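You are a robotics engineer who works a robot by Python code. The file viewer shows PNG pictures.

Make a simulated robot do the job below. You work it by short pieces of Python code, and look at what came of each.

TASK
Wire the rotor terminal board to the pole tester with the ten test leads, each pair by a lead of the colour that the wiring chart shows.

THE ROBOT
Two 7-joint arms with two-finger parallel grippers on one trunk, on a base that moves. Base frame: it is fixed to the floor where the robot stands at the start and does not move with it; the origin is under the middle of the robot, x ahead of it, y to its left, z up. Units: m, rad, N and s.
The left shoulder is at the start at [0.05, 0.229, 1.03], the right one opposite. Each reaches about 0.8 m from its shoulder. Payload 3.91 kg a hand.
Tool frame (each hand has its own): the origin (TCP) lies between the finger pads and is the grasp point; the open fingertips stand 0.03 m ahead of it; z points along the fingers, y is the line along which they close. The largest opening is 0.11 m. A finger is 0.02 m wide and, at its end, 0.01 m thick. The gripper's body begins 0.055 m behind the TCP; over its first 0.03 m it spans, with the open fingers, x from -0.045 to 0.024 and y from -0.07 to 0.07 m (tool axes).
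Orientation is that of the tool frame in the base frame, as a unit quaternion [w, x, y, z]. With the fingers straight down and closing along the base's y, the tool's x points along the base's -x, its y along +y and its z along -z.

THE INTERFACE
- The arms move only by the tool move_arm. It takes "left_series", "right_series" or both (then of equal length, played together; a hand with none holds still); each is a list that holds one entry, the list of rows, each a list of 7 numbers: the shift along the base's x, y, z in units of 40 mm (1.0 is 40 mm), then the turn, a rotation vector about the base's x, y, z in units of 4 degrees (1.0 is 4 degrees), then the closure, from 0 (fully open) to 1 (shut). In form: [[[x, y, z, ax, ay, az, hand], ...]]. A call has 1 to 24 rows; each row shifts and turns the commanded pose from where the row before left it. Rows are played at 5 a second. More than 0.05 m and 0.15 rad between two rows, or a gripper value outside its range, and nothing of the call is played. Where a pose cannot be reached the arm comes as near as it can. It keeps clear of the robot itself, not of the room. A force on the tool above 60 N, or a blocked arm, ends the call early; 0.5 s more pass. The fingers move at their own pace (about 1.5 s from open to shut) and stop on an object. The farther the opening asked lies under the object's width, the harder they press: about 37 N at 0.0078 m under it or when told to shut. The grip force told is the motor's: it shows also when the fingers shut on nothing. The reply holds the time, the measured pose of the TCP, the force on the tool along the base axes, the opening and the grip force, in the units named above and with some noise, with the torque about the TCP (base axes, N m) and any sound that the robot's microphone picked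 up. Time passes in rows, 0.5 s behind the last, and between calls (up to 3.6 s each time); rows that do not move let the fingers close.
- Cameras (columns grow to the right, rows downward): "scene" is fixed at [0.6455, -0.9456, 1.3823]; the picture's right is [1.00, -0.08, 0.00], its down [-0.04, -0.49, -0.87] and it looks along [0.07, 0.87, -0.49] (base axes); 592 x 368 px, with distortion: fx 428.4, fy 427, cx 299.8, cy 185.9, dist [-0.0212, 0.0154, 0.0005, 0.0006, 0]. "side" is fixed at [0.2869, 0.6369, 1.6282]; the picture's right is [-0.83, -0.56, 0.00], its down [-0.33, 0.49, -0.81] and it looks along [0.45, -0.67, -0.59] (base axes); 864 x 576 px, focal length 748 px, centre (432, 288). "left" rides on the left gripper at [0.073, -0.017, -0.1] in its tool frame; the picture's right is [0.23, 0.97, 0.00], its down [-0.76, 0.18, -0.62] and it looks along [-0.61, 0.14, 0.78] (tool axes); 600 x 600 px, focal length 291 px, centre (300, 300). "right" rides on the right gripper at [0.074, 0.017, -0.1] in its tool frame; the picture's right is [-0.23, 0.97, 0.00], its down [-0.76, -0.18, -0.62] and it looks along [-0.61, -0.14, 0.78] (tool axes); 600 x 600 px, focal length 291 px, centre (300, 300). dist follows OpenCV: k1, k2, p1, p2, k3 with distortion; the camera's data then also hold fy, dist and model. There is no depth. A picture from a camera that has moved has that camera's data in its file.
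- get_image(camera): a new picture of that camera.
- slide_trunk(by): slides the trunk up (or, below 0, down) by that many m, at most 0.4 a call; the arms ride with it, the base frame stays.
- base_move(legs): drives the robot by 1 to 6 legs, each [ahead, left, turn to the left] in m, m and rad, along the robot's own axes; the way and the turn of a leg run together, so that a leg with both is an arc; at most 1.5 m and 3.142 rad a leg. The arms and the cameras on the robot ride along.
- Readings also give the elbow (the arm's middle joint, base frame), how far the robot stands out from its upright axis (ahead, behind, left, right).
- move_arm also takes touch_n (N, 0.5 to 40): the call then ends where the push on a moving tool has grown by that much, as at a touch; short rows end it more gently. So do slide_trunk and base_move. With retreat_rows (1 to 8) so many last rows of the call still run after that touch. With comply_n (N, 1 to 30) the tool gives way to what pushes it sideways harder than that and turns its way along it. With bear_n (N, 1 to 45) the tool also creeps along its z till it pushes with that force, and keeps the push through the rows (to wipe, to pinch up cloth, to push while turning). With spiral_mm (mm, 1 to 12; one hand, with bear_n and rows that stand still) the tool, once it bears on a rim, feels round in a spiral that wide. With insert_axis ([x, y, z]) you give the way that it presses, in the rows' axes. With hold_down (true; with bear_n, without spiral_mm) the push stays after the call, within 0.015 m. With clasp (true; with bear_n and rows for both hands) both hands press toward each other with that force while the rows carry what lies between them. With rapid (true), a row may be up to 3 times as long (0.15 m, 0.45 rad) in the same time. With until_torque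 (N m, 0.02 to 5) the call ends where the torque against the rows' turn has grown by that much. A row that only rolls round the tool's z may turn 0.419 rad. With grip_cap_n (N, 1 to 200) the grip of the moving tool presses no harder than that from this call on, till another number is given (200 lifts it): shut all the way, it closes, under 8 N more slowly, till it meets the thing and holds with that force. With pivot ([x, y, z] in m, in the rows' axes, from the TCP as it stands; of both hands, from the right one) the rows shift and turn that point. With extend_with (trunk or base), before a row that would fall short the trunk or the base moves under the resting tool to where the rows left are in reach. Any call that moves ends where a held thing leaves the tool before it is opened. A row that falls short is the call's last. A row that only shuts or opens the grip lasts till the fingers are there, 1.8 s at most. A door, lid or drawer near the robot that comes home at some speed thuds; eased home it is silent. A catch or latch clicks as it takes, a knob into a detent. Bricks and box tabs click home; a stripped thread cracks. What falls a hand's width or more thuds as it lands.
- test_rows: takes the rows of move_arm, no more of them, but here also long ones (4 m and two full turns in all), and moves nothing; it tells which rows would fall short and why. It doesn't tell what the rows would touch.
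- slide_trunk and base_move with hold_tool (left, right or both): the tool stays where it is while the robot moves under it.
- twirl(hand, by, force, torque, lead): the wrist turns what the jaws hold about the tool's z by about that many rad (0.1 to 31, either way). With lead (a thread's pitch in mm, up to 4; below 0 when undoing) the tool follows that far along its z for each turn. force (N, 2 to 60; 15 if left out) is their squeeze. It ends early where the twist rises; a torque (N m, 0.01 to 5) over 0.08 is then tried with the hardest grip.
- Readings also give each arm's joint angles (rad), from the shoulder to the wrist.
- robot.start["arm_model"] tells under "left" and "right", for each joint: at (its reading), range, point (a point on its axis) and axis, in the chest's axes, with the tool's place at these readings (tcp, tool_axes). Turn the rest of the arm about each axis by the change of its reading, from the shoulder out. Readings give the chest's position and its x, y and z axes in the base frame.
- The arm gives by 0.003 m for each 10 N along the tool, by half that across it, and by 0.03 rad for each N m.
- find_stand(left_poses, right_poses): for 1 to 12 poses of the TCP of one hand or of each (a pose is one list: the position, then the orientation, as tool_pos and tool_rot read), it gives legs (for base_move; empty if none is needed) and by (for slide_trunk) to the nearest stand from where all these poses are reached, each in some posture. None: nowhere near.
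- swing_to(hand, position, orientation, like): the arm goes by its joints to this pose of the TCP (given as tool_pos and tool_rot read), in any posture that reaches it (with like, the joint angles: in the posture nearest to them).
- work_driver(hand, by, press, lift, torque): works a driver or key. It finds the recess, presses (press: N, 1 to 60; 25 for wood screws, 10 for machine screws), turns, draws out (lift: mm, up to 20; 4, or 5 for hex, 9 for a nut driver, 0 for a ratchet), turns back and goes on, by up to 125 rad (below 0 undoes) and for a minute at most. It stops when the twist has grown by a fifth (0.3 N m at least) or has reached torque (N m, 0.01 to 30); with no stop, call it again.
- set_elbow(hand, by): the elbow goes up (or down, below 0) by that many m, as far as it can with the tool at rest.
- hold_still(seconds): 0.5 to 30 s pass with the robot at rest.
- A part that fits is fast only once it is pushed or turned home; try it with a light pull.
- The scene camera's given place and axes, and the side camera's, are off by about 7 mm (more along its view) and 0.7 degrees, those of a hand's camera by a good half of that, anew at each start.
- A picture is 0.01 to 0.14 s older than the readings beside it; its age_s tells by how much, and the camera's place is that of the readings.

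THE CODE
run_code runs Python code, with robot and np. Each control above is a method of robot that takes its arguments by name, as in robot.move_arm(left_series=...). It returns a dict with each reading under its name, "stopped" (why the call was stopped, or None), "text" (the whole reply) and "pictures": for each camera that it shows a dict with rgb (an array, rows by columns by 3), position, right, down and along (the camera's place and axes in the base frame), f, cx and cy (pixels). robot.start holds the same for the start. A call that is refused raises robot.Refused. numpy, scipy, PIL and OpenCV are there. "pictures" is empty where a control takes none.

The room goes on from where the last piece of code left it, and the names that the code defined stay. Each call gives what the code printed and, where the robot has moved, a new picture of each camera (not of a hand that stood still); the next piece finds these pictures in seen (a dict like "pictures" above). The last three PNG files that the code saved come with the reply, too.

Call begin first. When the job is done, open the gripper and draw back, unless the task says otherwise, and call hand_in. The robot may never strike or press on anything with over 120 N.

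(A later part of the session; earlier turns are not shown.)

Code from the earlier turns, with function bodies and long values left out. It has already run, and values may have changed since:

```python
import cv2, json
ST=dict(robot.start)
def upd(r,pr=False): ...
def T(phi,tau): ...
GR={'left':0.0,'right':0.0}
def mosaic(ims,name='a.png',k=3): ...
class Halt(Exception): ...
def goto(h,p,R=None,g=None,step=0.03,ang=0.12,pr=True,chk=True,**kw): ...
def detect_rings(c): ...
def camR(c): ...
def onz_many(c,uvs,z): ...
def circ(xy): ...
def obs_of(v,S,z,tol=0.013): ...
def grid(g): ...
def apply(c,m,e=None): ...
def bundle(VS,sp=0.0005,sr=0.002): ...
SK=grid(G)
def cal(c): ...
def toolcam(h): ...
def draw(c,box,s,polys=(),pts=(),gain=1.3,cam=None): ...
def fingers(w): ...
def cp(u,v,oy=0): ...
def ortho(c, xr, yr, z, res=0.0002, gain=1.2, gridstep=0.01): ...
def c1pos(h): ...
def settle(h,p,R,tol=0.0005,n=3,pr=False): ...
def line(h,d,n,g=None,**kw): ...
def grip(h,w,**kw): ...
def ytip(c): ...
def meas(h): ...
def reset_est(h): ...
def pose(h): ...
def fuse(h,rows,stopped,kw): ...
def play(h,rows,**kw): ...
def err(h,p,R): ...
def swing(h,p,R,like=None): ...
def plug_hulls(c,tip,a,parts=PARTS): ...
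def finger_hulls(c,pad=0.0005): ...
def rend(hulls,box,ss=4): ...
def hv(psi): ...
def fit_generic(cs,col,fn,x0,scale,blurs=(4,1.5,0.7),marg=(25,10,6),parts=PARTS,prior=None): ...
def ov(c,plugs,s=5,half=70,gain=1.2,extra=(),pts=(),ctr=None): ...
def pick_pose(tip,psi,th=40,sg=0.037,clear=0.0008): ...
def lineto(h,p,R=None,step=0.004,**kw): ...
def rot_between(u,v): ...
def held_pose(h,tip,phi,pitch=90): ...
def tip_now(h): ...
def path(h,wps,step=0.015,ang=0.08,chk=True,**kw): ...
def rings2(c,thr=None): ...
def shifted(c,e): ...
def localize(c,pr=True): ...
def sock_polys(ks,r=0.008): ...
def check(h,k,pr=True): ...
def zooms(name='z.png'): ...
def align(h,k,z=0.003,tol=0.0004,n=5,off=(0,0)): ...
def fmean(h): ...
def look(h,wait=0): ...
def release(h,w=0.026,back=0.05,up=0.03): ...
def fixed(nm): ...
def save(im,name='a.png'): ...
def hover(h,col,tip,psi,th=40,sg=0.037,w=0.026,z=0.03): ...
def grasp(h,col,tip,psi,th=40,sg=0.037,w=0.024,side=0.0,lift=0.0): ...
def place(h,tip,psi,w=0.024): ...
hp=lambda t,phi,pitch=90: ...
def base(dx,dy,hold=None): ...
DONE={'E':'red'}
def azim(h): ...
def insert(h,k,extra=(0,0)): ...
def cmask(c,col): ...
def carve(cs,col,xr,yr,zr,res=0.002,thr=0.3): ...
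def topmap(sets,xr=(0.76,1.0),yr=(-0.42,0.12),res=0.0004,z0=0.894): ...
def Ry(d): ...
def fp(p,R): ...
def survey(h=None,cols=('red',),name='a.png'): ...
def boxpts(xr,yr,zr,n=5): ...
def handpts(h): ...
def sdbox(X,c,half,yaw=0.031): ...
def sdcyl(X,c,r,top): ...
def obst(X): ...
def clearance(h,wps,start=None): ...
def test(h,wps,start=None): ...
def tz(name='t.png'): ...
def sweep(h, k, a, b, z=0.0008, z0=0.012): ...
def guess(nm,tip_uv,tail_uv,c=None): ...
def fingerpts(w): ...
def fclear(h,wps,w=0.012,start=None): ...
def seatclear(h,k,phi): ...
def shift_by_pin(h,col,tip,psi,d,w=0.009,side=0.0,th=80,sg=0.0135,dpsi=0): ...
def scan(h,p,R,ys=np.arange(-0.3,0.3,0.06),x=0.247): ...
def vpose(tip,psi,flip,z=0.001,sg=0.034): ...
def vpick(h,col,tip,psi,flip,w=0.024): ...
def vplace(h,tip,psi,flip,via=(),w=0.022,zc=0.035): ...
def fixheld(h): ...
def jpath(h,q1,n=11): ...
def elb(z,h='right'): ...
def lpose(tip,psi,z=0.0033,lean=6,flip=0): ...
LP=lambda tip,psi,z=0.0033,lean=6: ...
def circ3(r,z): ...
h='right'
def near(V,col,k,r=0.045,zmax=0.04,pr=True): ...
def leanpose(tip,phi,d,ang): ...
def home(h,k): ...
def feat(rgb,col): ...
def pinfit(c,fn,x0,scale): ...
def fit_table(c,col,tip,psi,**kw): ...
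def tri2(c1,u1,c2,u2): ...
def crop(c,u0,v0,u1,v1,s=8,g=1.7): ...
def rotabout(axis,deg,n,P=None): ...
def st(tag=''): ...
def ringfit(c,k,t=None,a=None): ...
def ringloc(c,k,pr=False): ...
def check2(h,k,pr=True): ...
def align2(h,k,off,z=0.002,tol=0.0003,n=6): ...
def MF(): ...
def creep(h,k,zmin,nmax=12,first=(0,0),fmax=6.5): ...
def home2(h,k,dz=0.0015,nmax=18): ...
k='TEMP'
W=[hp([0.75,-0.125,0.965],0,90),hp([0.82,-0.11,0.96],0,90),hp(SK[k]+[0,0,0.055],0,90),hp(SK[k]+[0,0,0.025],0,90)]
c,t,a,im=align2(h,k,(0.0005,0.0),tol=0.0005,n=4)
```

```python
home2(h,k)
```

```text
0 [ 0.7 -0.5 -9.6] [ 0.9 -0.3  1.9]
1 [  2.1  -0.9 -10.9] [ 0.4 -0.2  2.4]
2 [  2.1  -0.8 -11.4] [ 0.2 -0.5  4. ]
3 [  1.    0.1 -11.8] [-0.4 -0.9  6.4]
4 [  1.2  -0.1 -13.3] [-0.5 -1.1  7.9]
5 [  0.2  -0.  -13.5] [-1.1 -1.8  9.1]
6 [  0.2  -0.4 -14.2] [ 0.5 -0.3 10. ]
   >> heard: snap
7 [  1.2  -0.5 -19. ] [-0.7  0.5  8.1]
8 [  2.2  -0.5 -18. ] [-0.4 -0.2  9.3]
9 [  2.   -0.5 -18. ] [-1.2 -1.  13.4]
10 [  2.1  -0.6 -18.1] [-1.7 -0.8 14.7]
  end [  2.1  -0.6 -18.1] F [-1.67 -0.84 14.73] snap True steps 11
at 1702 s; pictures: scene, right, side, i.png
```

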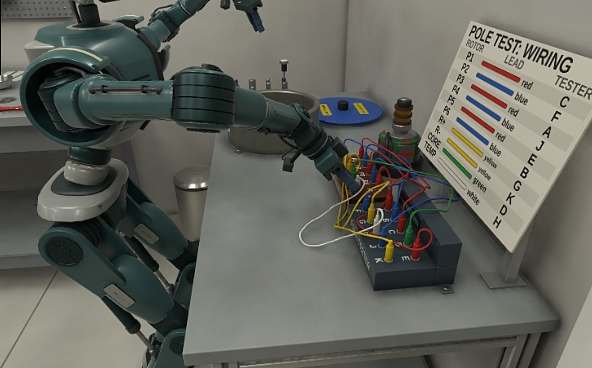

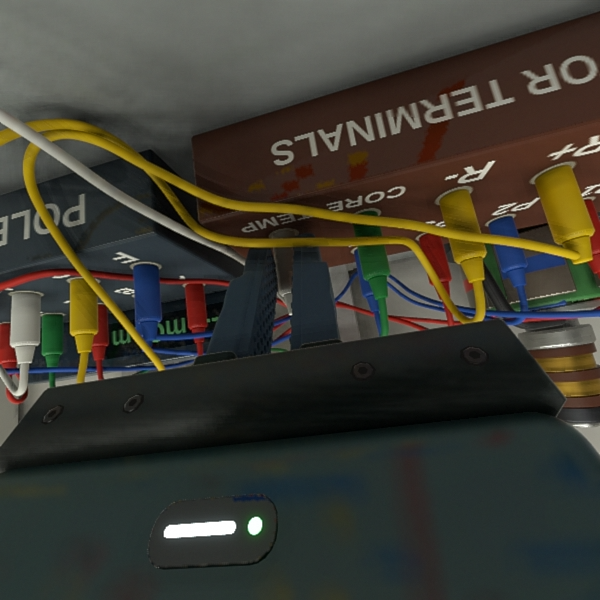

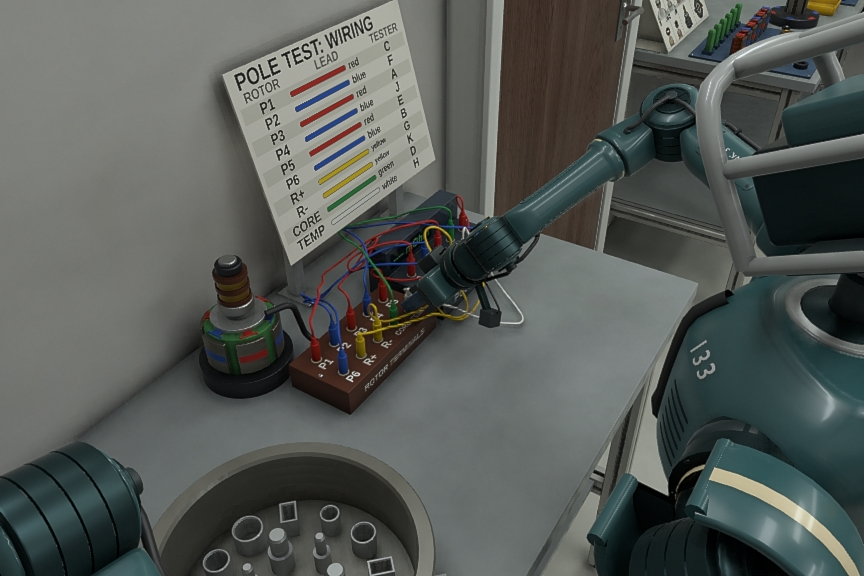

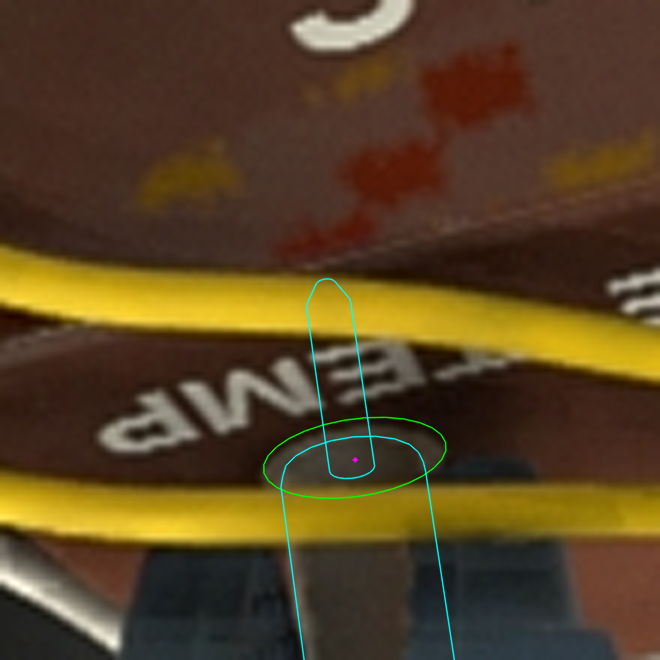

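```python
release(h,w=0.022,up=0.05)
print(pose(h)[0],ST[h+'_force'],len(DONE),DONE)
tz()
```

```text
unloaded [0.1, 0.1, 1.3]
[ 0.792  -0.1091  1.0178] [0.6, -0.3, -0.2] 20 {'E': 'red', 'P5': 'red', 'P2': 'blue', 'F': 'blue', 'P3': 'red', 'A': 'red', 'P1': 'red', 'C': 'red', 'P6': 'blue', 'B': 'blue', 'P4': 'blue', 'CORE': 'green', 'D': 'green', 'J': 'blue', 'H': 'white', 'Rm': 'yellow', 'Rp': 'yellow', 'K': 'yellow', 'G': 'yellow', 'TEMP': 'white'}
at 1708 s; pictures: scene, right, side, t.png
```

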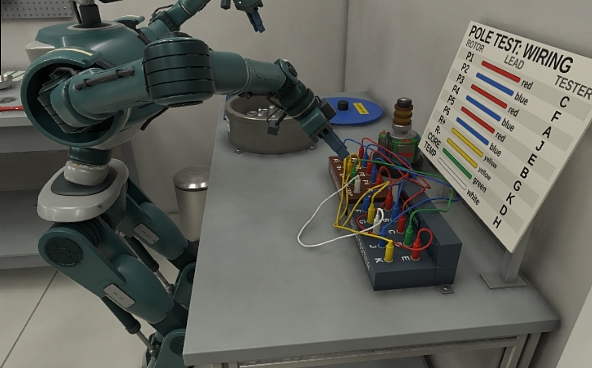

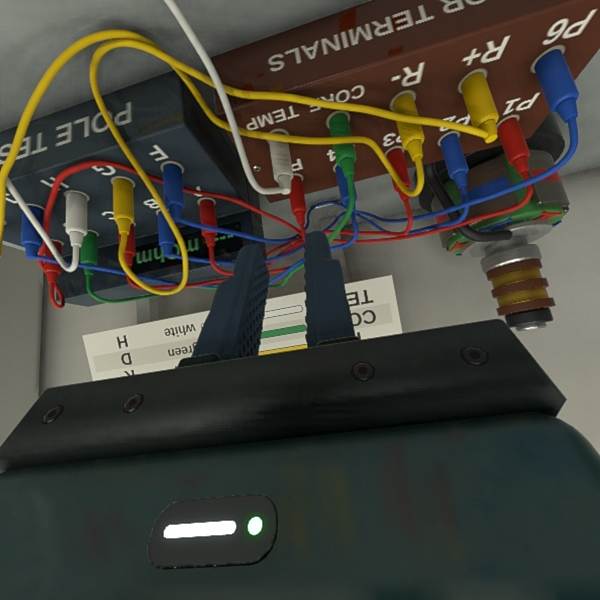

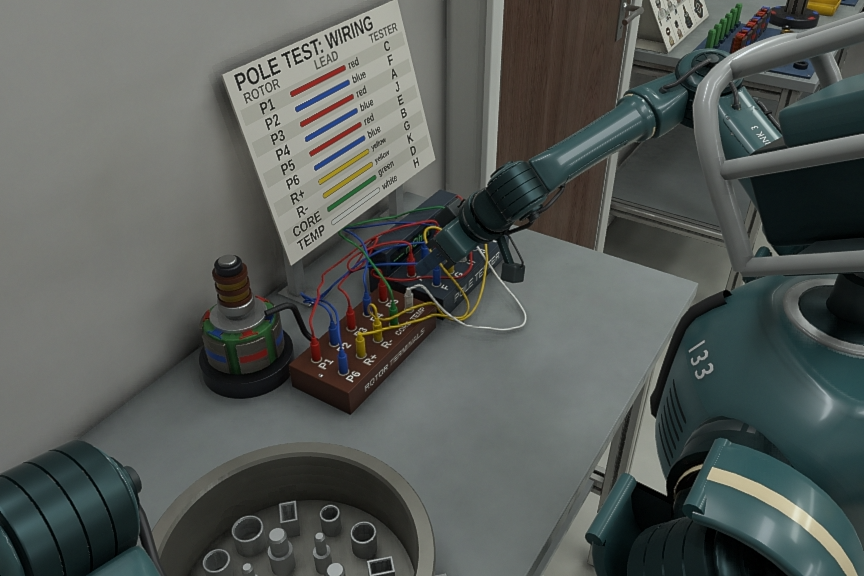

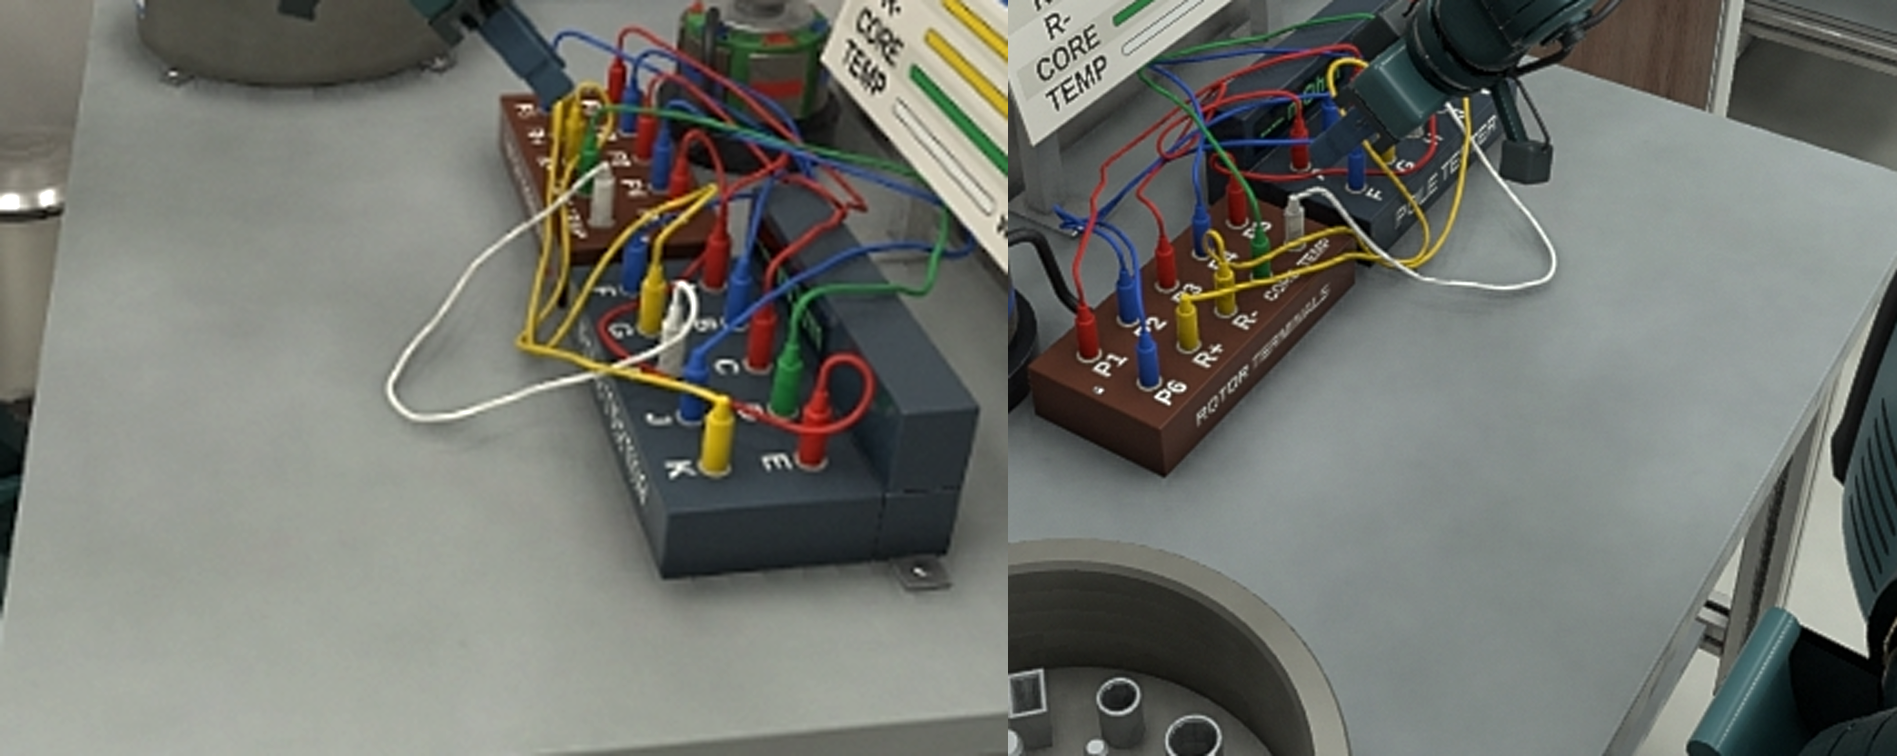

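```python
def audit(ks,name,box,s=3):
    c=look(h,0.5); u0,v0,u1,v1=box; im=crop(c,u0,v0,u1,v1,s,1.35).copy()
    for kk in ks:
        for hl in plug_hulls(c,SK[kk]+[0,0,-0.018],np.array([0,0,-1.0]))[1:]:
            cv2.polylines(im,[(((hl-np.array([u0,v0])+.5)*s-.5)*16).astype(np.int32)],True,(0,255,255),1,cv2.LINE_AA,4)
    save(np.ascontiguousarray(im[::-1,::-1]),name)
R=T(0,30)
path(h,[(np.array([0.79,-0.109,1.05]),pose(h)[1]),(np.array([0.82,-0.02,1.05]),R)],step=0.01)
audit(['P1','P2','P3','P4','P5','P6','Rp','Rm','CORE','TEMP'],'r.png',(60,20,540,300))
path(h,[(np.array([0.82,-0.27,1.05]),R)],step=0.015)
audit(list('ABCDEFGHJK'),'s.png',(60,20,540,300))
```

```text
right at [ 0.8199 -0.0196  1.0493] q [1.977, 0.375, -1.925, 1.564, -1.682, 1.183, -1.902] F [0.3, 0.2, 0.9] w 0.0215
right at [ 0.8196 -0.2703  1.0497] q [2.03, 0.993, -1.998, 1.656, -1.656, 1.101, -2.44] F [-0.3, 0.1, -0.7] w 0.0215
at 1716 s; pictures: scene, right, side, r.png, s.png
```

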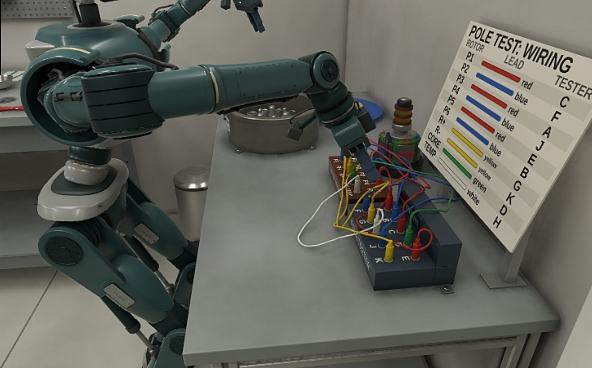

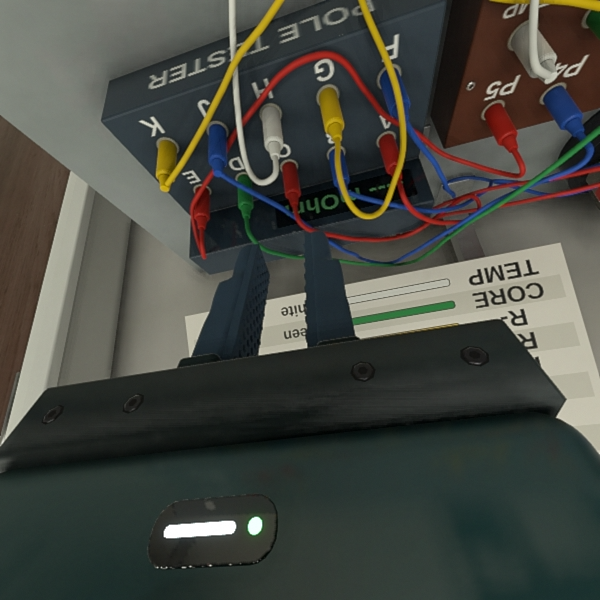

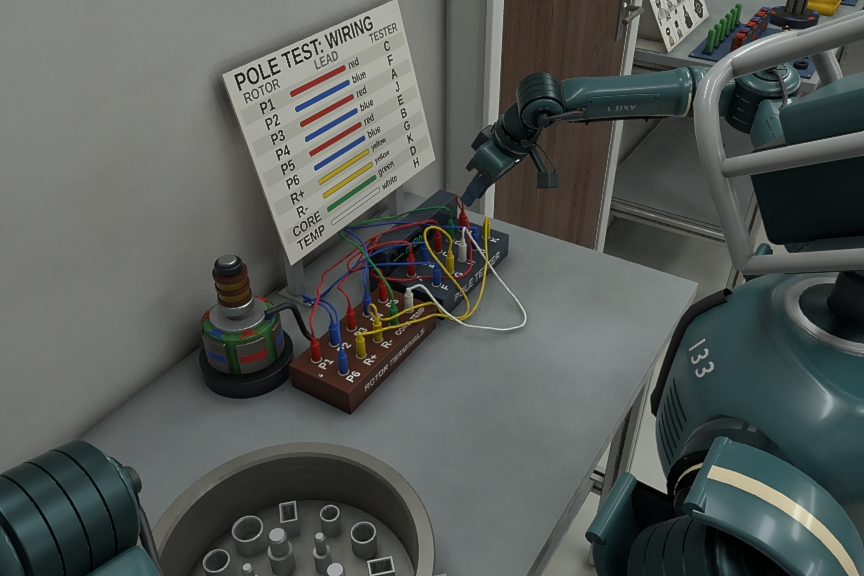

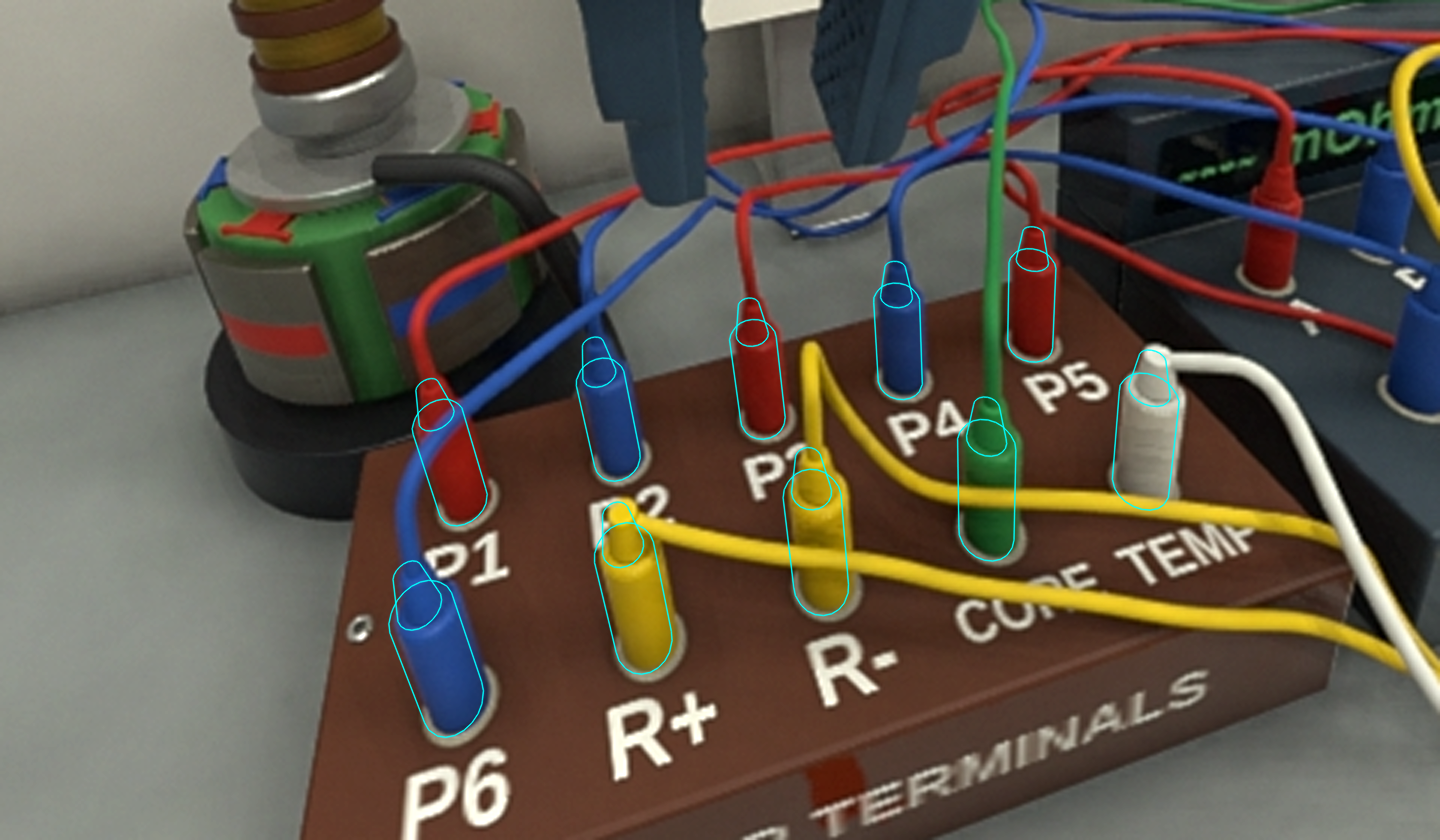

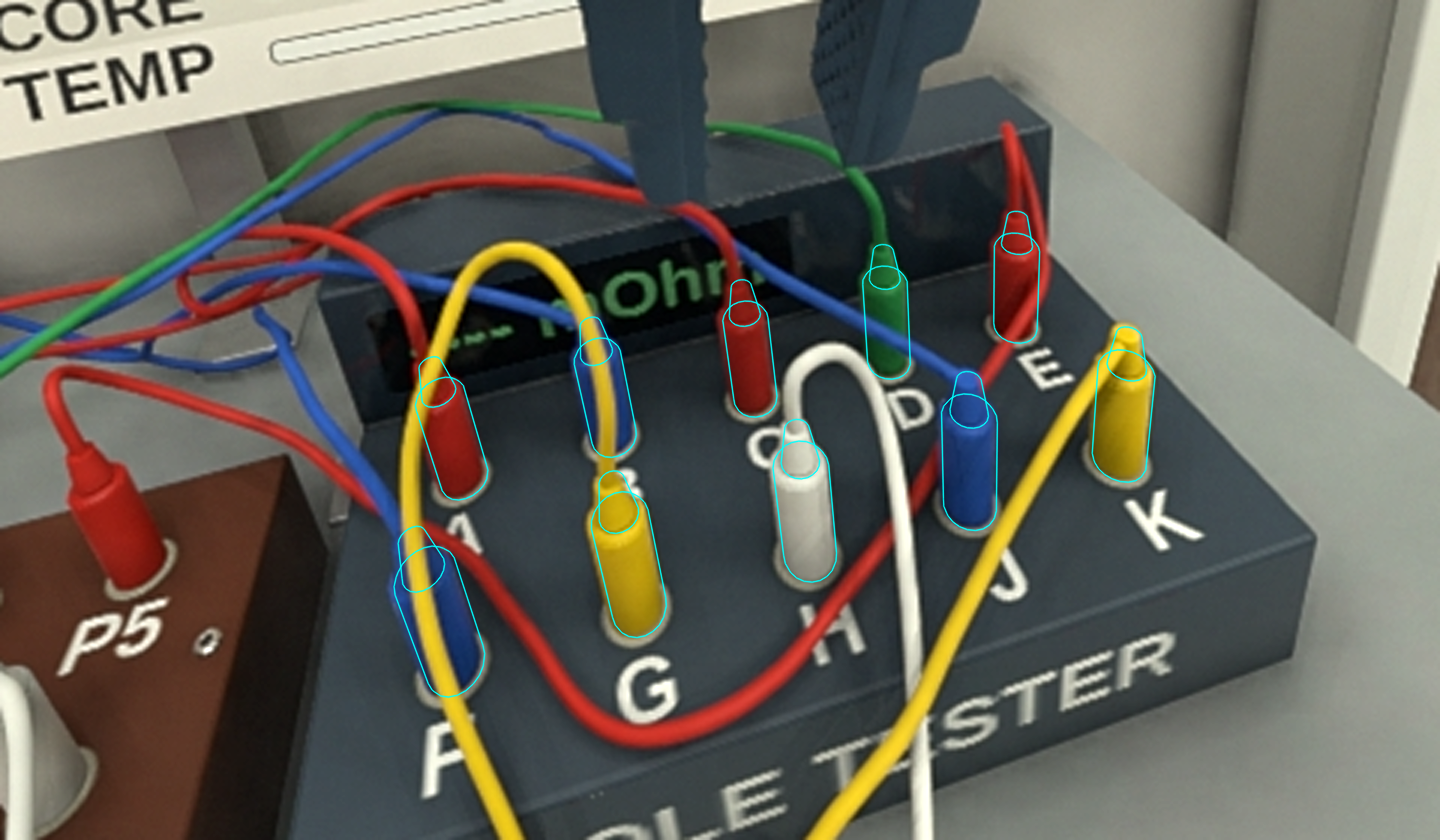

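```python
path(h,[(np.array([0.78,-0.28,1.13]),R),(np.array([0.68,-0.33,1.17]),T(0,20))],step=0.015)
r=upd(robot.move_arm(left_series=[[[0,0,0,0,0,0,0]]],right_series=[[[0,0,0,0,0,0,0]]])); GR['left']=0; GR['right']=0
base(-0.15,0)
r=upd(robot.hold_still(seconds=3))
print(ST['left_gripper_width'],ST['right_gripper_width'],ST['left_mean force'],ST['right_mean force'],[l for l in r['text'].split('\n') if 'heard' in l])
zooms()
s0=robot.start['pictures']; a=fixed('scene'); b=fixed('side')
save(np.vstack([np.hstack([s0['scene']['rgb'],a['rgb']]),np.hstack([cv2.resize(s0['side']['rgb'],(592,395)),cv2.resize(b['rgb'],(592,395))])]),'cmp.png')
```

```text
right at [ 0.6797 -0.3297  1.1696] q [2.403, 1.276, -1.897, 1.838, -1.407, 1.669, -2.592] F [-0.8, -0.6, 0.0] w 0.0215
base [0.098, 0.0519, 0.006] chest [0.0951, 0.0499, 1.1518] R [ 0.5288 -0.3309  1.1687] L [0.4722 0.6008 1.1685] None
0.1099 0.1102 [-0.02, 0.17, -0.17] [0.14, -0.07, 0.02] []
at 1725 s; pictures: scene, right, left, side, z.png, cmp.png
```

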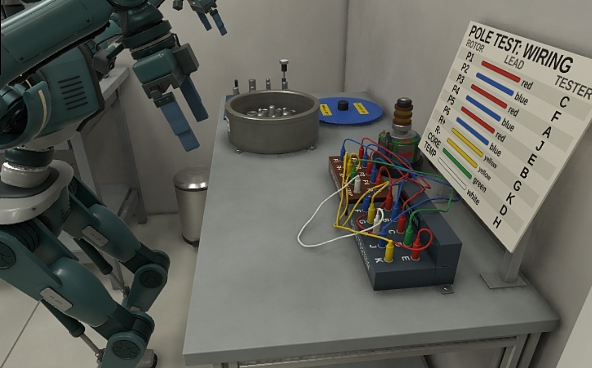

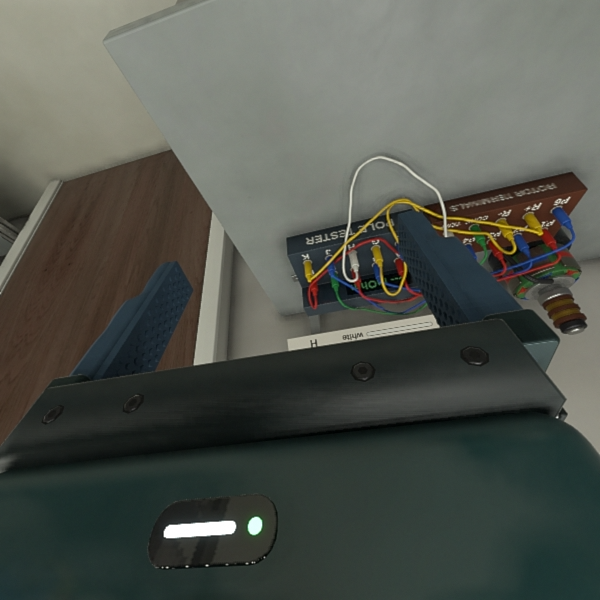

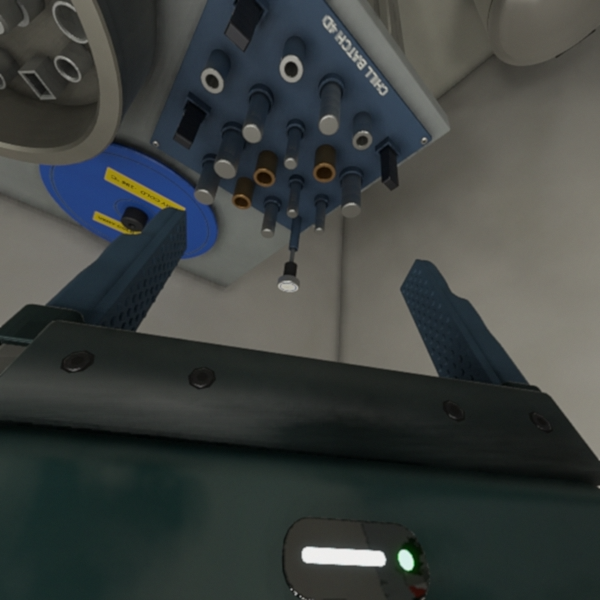

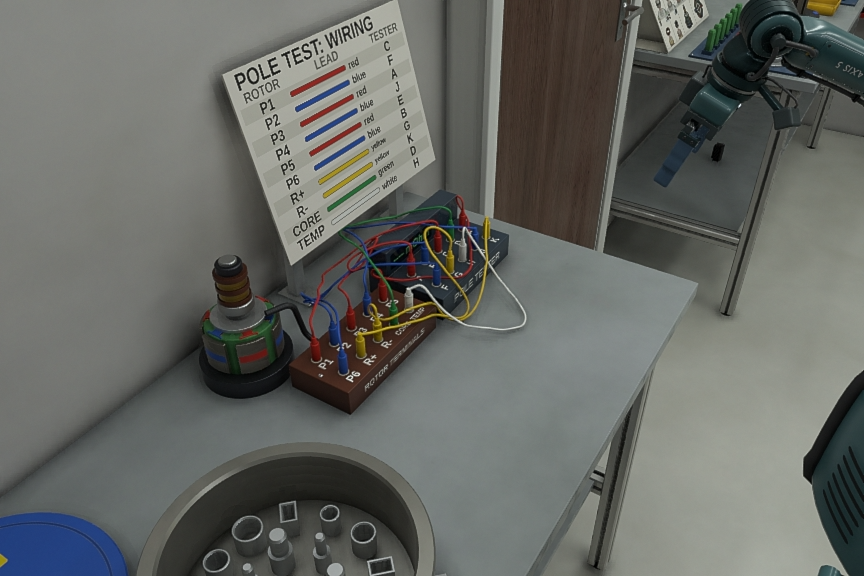

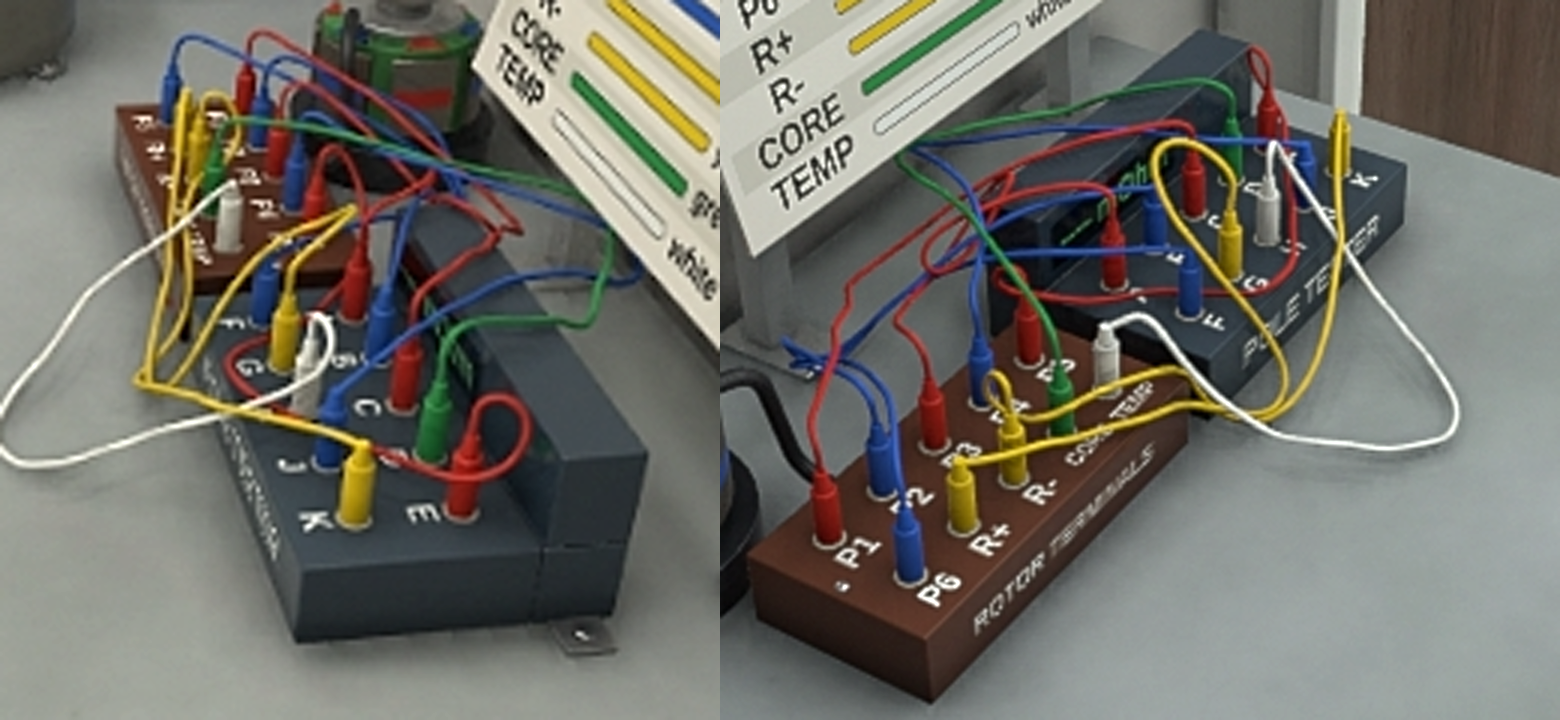

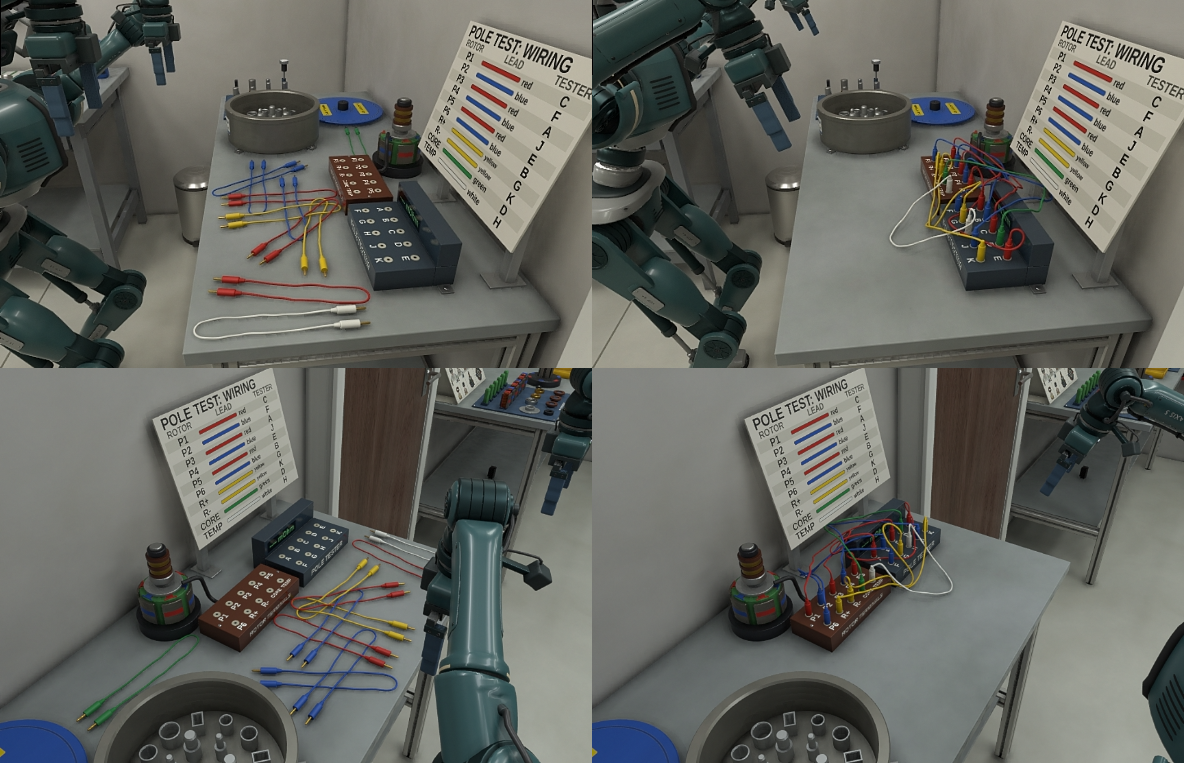

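Request:
hand_in()

```text
Handed in.
```

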